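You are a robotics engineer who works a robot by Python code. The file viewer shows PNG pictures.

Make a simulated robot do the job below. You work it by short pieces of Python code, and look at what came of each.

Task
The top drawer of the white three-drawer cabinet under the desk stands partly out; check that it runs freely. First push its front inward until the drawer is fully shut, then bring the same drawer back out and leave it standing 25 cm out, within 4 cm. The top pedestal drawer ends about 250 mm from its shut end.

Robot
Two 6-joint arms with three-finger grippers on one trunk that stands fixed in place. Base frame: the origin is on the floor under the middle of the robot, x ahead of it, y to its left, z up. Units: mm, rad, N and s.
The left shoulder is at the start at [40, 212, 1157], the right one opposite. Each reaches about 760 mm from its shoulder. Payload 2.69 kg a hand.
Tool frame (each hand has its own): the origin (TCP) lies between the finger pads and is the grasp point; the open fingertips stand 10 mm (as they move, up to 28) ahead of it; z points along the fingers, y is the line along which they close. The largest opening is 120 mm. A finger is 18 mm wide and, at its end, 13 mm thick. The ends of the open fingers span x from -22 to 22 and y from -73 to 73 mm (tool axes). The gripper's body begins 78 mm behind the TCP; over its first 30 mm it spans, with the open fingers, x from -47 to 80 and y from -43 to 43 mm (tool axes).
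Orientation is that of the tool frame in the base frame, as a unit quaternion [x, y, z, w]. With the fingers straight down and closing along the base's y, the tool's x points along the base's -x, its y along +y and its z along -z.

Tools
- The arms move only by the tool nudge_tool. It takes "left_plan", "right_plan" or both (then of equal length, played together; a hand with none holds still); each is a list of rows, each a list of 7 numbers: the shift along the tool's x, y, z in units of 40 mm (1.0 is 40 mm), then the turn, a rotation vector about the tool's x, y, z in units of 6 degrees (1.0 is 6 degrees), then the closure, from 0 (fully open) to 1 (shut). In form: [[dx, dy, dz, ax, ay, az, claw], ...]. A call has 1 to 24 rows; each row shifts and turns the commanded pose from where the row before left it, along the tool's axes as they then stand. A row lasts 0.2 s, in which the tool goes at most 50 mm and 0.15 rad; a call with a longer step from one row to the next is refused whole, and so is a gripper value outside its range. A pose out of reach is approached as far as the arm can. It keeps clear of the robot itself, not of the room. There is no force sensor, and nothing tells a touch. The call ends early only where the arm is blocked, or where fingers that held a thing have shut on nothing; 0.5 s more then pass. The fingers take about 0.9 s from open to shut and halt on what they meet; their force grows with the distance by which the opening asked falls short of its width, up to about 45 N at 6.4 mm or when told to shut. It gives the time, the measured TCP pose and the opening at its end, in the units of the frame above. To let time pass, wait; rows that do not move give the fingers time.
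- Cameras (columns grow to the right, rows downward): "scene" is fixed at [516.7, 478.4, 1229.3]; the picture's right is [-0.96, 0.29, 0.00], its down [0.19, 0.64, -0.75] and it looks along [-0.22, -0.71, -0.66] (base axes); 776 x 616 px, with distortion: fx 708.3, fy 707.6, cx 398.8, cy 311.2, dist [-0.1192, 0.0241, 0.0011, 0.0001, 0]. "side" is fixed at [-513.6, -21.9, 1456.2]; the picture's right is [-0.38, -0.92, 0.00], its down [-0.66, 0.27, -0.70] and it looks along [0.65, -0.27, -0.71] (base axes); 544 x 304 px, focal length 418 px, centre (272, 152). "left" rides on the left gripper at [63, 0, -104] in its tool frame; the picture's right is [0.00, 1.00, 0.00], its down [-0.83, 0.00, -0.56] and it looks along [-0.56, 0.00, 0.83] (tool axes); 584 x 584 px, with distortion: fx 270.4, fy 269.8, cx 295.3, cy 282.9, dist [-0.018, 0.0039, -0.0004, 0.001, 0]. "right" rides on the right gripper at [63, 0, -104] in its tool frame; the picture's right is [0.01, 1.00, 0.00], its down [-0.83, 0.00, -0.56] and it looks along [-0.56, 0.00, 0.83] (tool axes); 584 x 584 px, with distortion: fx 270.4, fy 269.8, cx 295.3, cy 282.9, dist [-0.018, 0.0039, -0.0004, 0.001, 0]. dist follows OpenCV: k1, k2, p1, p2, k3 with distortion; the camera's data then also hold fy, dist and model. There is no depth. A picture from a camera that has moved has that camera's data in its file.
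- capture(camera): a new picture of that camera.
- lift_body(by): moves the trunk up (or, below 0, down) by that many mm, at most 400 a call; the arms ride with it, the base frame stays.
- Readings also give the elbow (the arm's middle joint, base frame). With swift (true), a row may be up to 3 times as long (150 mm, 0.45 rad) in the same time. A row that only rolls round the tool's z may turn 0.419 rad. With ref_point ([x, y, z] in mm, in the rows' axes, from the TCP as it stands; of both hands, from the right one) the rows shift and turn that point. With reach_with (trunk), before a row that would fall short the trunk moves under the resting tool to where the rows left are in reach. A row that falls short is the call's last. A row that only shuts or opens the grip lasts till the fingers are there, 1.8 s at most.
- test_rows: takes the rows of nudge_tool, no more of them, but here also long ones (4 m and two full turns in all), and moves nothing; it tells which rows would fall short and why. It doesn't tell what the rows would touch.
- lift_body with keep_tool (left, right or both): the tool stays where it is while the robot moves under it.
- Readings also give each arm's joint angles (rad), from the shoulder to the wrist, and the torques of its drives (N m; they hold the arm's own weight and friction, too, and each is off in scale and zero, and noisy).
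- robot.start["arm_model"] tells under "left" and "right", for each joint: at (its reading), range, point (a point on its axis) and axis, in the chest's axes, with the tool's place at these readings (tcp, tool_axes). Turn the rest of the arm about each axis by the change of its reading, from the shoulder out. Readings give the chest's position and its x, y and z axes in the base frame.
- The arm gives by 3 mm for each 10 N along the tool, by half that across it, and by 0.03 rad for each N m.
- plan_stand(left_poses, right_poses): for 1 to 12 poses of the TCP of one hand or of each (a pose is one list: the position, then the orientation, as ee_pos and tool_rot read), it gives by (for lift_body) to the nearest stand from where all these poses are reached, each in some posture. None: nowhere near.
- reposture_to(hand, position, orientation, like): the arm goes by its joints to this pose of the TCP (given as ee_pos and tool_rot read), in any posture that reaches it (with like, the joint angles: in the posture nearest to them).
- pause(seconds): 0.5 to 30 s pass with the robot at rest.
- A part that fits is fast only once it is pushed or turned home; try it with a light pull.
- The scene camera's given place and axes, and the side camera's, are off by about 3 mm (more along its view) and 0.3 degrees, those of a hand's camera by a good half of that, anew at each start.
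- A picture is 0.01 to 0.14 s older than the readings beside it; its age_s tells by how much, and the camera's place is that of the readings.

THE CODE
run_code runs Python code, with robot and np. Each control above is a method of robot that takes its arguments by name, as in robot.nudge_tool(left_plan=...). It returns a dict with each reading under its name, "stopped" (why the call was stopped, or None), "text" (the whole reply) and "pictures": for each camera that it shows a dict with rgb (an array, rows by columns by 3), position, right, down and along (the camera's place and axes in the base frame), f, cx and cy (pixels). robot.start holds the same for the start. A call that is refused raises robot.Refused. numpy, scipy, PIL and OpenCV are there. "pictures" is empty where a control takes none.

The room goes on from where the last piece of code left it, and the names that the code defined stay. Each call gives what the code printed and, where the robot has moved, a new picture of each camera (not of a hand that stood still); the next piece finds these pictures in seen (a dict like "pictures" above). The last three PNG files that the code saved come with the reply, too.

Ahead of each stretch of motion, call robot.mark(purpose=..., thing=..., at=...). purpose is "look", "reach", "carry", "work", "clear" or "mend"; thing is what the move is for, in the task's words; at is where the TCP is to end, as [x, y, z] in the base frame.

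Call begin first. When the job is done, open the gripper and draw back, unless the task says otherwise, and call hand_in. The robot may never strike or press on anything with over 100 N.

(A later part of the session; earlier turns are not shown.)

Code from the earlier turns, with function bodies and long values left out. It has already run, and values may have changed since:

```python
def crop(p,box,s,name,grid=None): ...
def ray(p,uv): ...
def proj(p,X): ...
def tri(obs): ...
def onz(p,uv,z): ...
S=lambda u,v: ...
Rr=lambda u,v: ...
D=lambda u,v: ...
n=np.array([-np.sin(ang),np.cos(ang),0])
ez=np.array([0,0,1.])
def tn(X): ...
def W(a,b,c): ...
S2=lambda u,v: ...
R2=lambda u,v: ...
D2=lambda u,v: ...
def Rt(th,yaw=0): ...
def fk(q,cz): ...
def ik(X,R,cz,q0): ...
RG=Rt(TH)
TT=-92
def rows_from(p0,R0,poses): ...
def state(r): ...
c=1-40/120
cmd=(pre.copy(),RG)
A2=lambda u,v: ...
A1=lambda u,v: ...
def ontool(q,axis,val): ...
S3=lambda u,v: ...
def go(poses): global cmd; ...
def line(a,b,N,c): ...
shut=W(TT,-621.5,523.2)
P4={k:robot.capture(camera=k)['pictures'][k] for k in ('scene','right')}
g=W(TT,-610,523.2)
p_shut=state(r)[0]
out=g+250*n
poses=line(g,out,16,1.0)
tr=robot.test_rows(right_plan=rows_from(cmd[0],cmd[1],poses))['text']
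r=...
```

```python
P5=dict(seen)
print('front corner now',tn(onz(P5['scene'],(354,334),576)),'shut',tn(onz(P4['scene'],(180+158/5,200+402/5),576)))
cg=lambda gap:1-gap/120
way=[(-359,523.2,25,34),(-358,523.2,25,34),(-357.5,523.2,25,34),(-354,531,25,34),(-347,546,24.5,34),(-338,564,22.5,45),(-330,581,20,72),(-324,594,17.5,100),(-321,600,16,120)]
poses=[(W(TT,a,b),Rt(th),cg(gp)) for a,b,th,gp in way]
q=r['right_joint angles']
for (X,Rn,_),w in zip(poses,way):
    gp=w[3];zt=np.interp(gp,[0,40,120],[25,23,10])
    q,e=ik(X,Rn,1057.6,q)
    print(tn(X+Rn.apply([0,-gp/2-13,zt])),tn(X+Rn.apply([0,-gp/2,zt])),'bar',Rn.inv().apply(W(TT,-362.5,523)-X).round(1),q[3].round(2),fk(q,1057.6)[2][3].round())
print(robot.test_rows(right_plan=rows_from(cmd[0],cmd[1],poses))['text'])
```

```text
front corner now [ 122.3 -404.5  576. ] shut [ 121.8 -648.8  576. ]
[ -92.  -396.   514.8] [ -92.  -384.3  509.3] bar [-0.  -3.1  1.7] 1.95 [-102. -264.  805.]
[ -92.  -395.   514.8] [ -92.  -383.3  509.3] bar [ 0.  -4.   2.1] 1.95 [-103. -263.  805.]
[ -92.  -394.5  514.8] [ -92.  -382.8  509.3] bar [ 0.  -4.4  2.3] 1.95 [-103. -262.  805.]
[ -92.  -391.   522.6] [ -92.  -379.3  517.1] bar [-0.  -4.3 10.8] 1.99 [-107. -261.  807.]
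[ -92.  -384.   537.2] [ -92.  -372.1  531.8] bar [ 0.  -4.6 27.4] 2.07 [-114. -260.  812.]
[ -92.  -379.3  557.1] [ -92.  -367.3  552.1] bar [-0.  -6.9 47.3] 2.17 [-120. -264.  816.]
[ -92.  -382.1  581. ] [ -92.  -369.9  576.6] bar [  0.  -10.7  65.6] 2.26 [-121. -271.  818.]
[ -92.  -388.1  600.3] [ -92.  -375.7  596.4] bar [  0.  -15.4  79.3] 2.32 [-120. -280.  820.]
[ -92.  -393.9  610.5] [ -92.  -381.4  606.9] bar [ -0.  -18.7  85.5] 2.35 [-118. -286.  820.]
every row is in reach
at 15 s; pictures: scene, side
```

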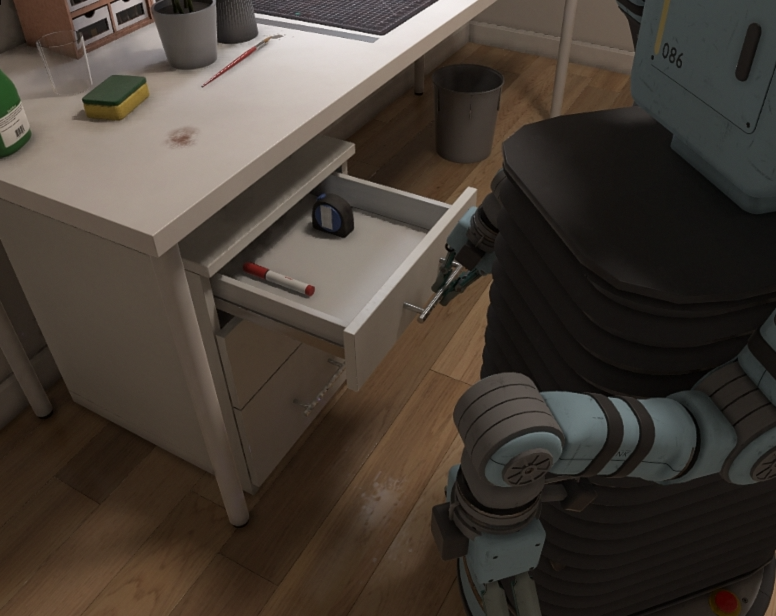

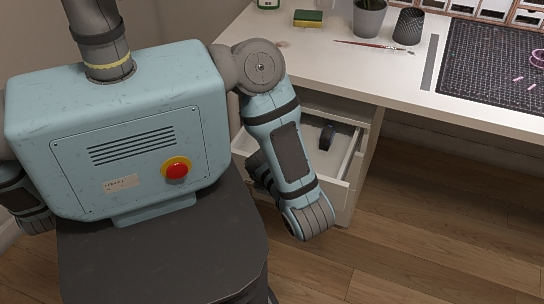

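```python
way=[(-360,523.2,25,34),(-356,527,25,34),(-351.5,536,25,34),(-345,550,24.5,34),(-337,566,22.5,38),(-330,581,20,58),(-324,594,17.5,86),(-321,600,16,120)]
poses=[(W(TT,a,b),Rt(th),cg(gp)) for a,b,th,gp in way]
poses[0]=(cmd[0].copy(),cmd[1],cg(34))
robot.mark(purpose='clear',thing='handle of the top drawer',at=[float(v) for v in poses[-1][0]+100*ez])
r=go(poses)
if r['stopped'] is None:
    r=robot.lift_body(by=100);print(r['text'])
P6={k:robot.capture(camera=k)['pictures'][k] for k in ('scene','right','side')}
crop(P6['scene'],(190,150,500,430),4,'c1.png')
```

```text
stopped None cmd [ -92. -321.  600.] is [ -91.  -320.5  598.8] rot err [-0.18 -0.    0.06] gap 119.6 tq [-1.19, 2.1, 0.01, 4.49, -0.25, 0.07, 0.04] q [-0.686, 0.244, 0.0, 2.351, -0.042, -1.485, -0.618]
clock: 19.6
left_ee_pos: [356.1, 212.7, 729.5]
left_tool_rot: [-0.001, 1.0, 0.0, -0.001]
left_finger_gap: 120.1
left_joint angles: [0.209, 0.0, 0.0, 1.798, 0.0, -2.007, 0.0]
left_joint torques: [9.35, -0.82, 0.27, 4.42, -0.06, -0.02, -0.06]
left_elbow: [125.0, 210.8, 873.1]
right_ee_pos: [162.7, -291.4, 697.9]
right_tool_rot: [-0.38, 0.914, -0.13, 0.054]
right_finger_gap: 120.0
right_joint angles: [-0.684, 0.244, 0.0, 2.349, -0.042, -1.485, -0.618]
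right_joint torques: [-2.16, 2.25, 0.11, 4.88, -0.22, 0.09, 0.08]
right_elbow: [-119.7, -283.8, 917.2]
trunk travel left (down, up): [-283.0, 214.0]
chest position: [0.1, -0.6, 1157.2]
chest axes: [[1.0, 0.0, -0.0002], [0.0, 1.0, 0.0], [0.0002, 0.0, 1.0]]
at 20 s; pictures: scene, right, left, side, c1.png
```

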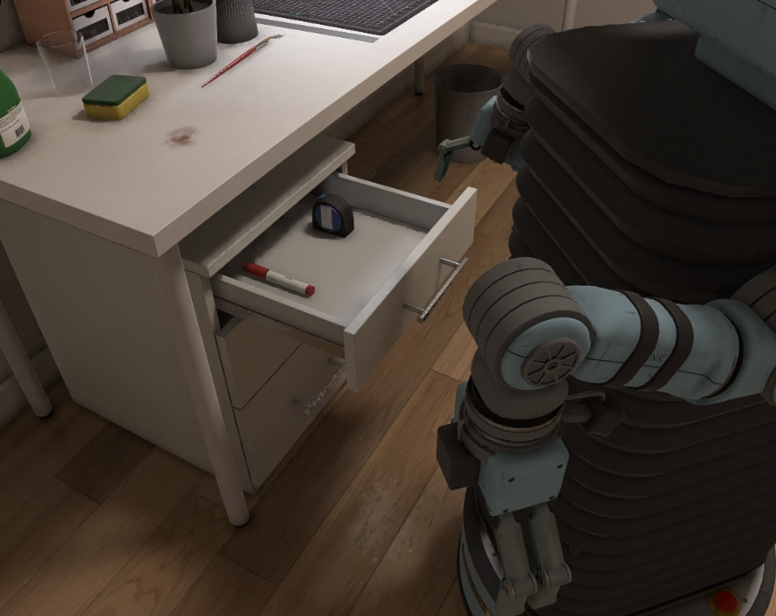

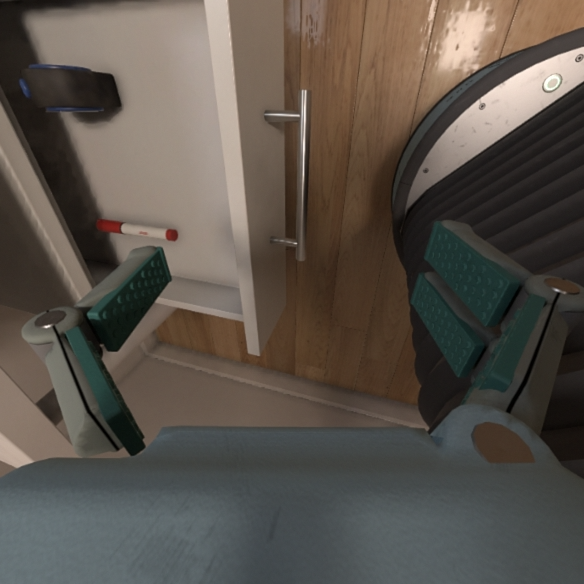

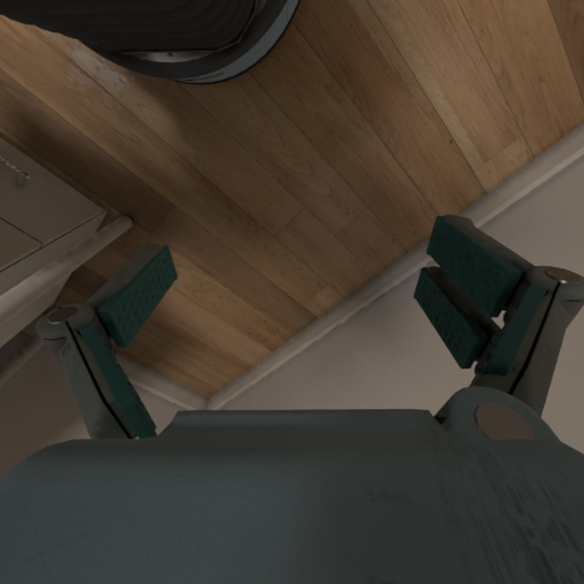

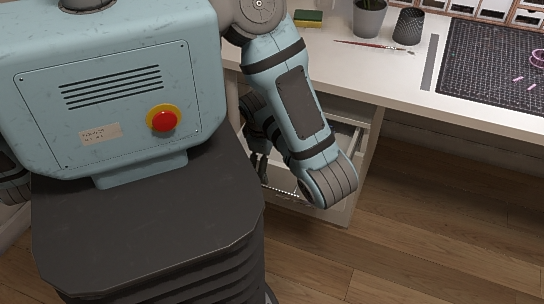

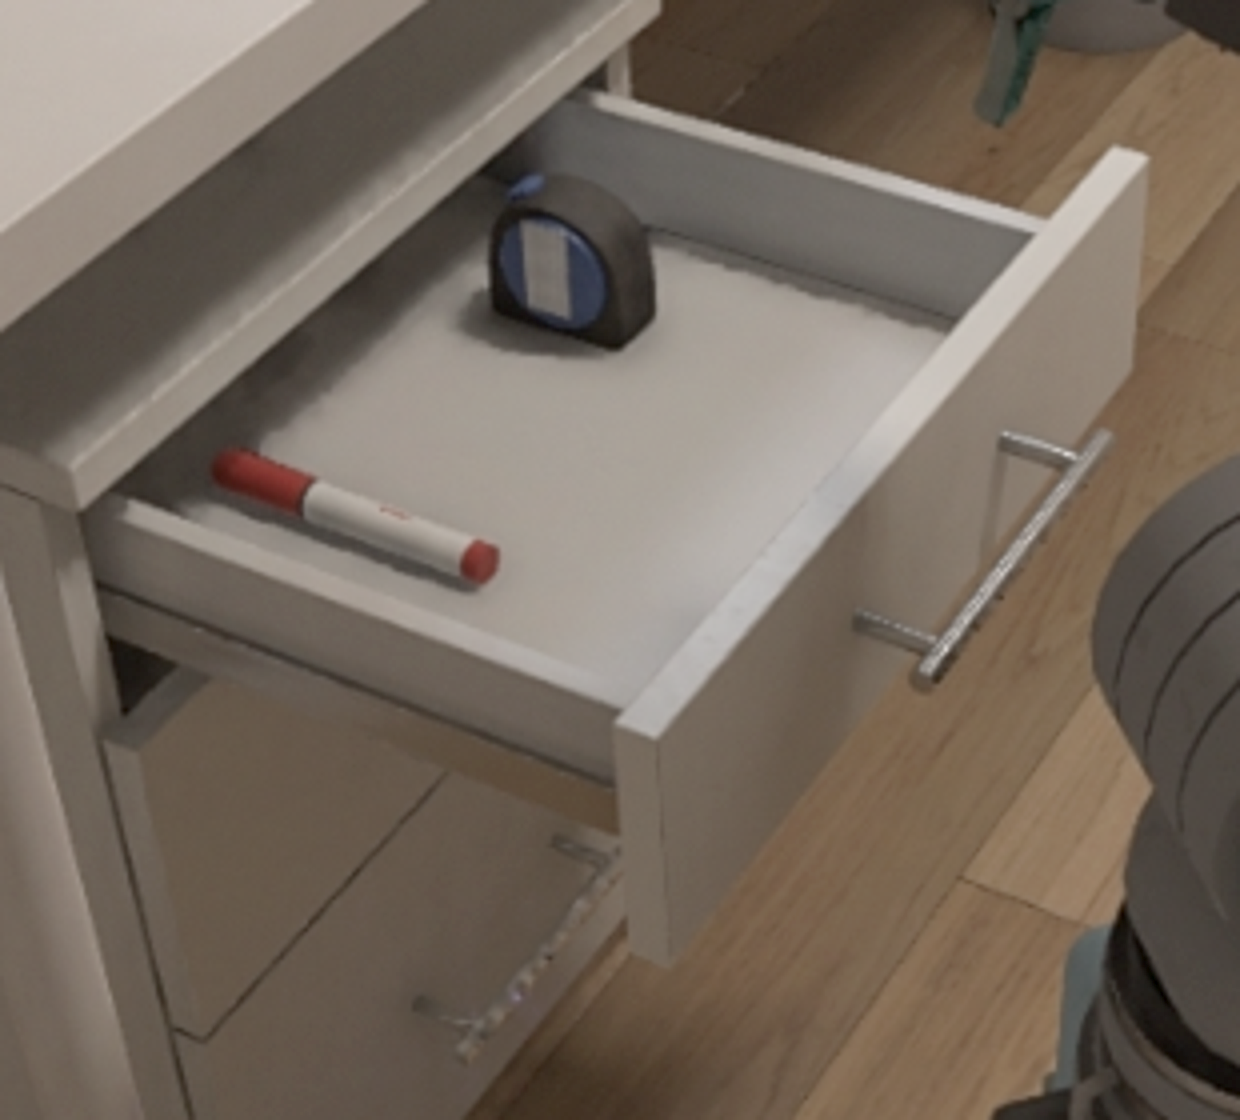

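```python
a=onz(P6['scene'],(190+656.5/4-.5,150+738.5/4-.5),576);b=onz(P4['scene'],(180+158.5/5-.5,200+402.5/5-.5),576)
print('scene',tn(a-b))
print('hand',tn(onz(P6['right'],(303,175),523))[1]+610)
```

```text
scene [  1.4 245.1   0. ]
hand 247.2
at 20 s; pictures: none, as the robot has not moved
```

Request:
hand_in()

```text
Handed in.
```

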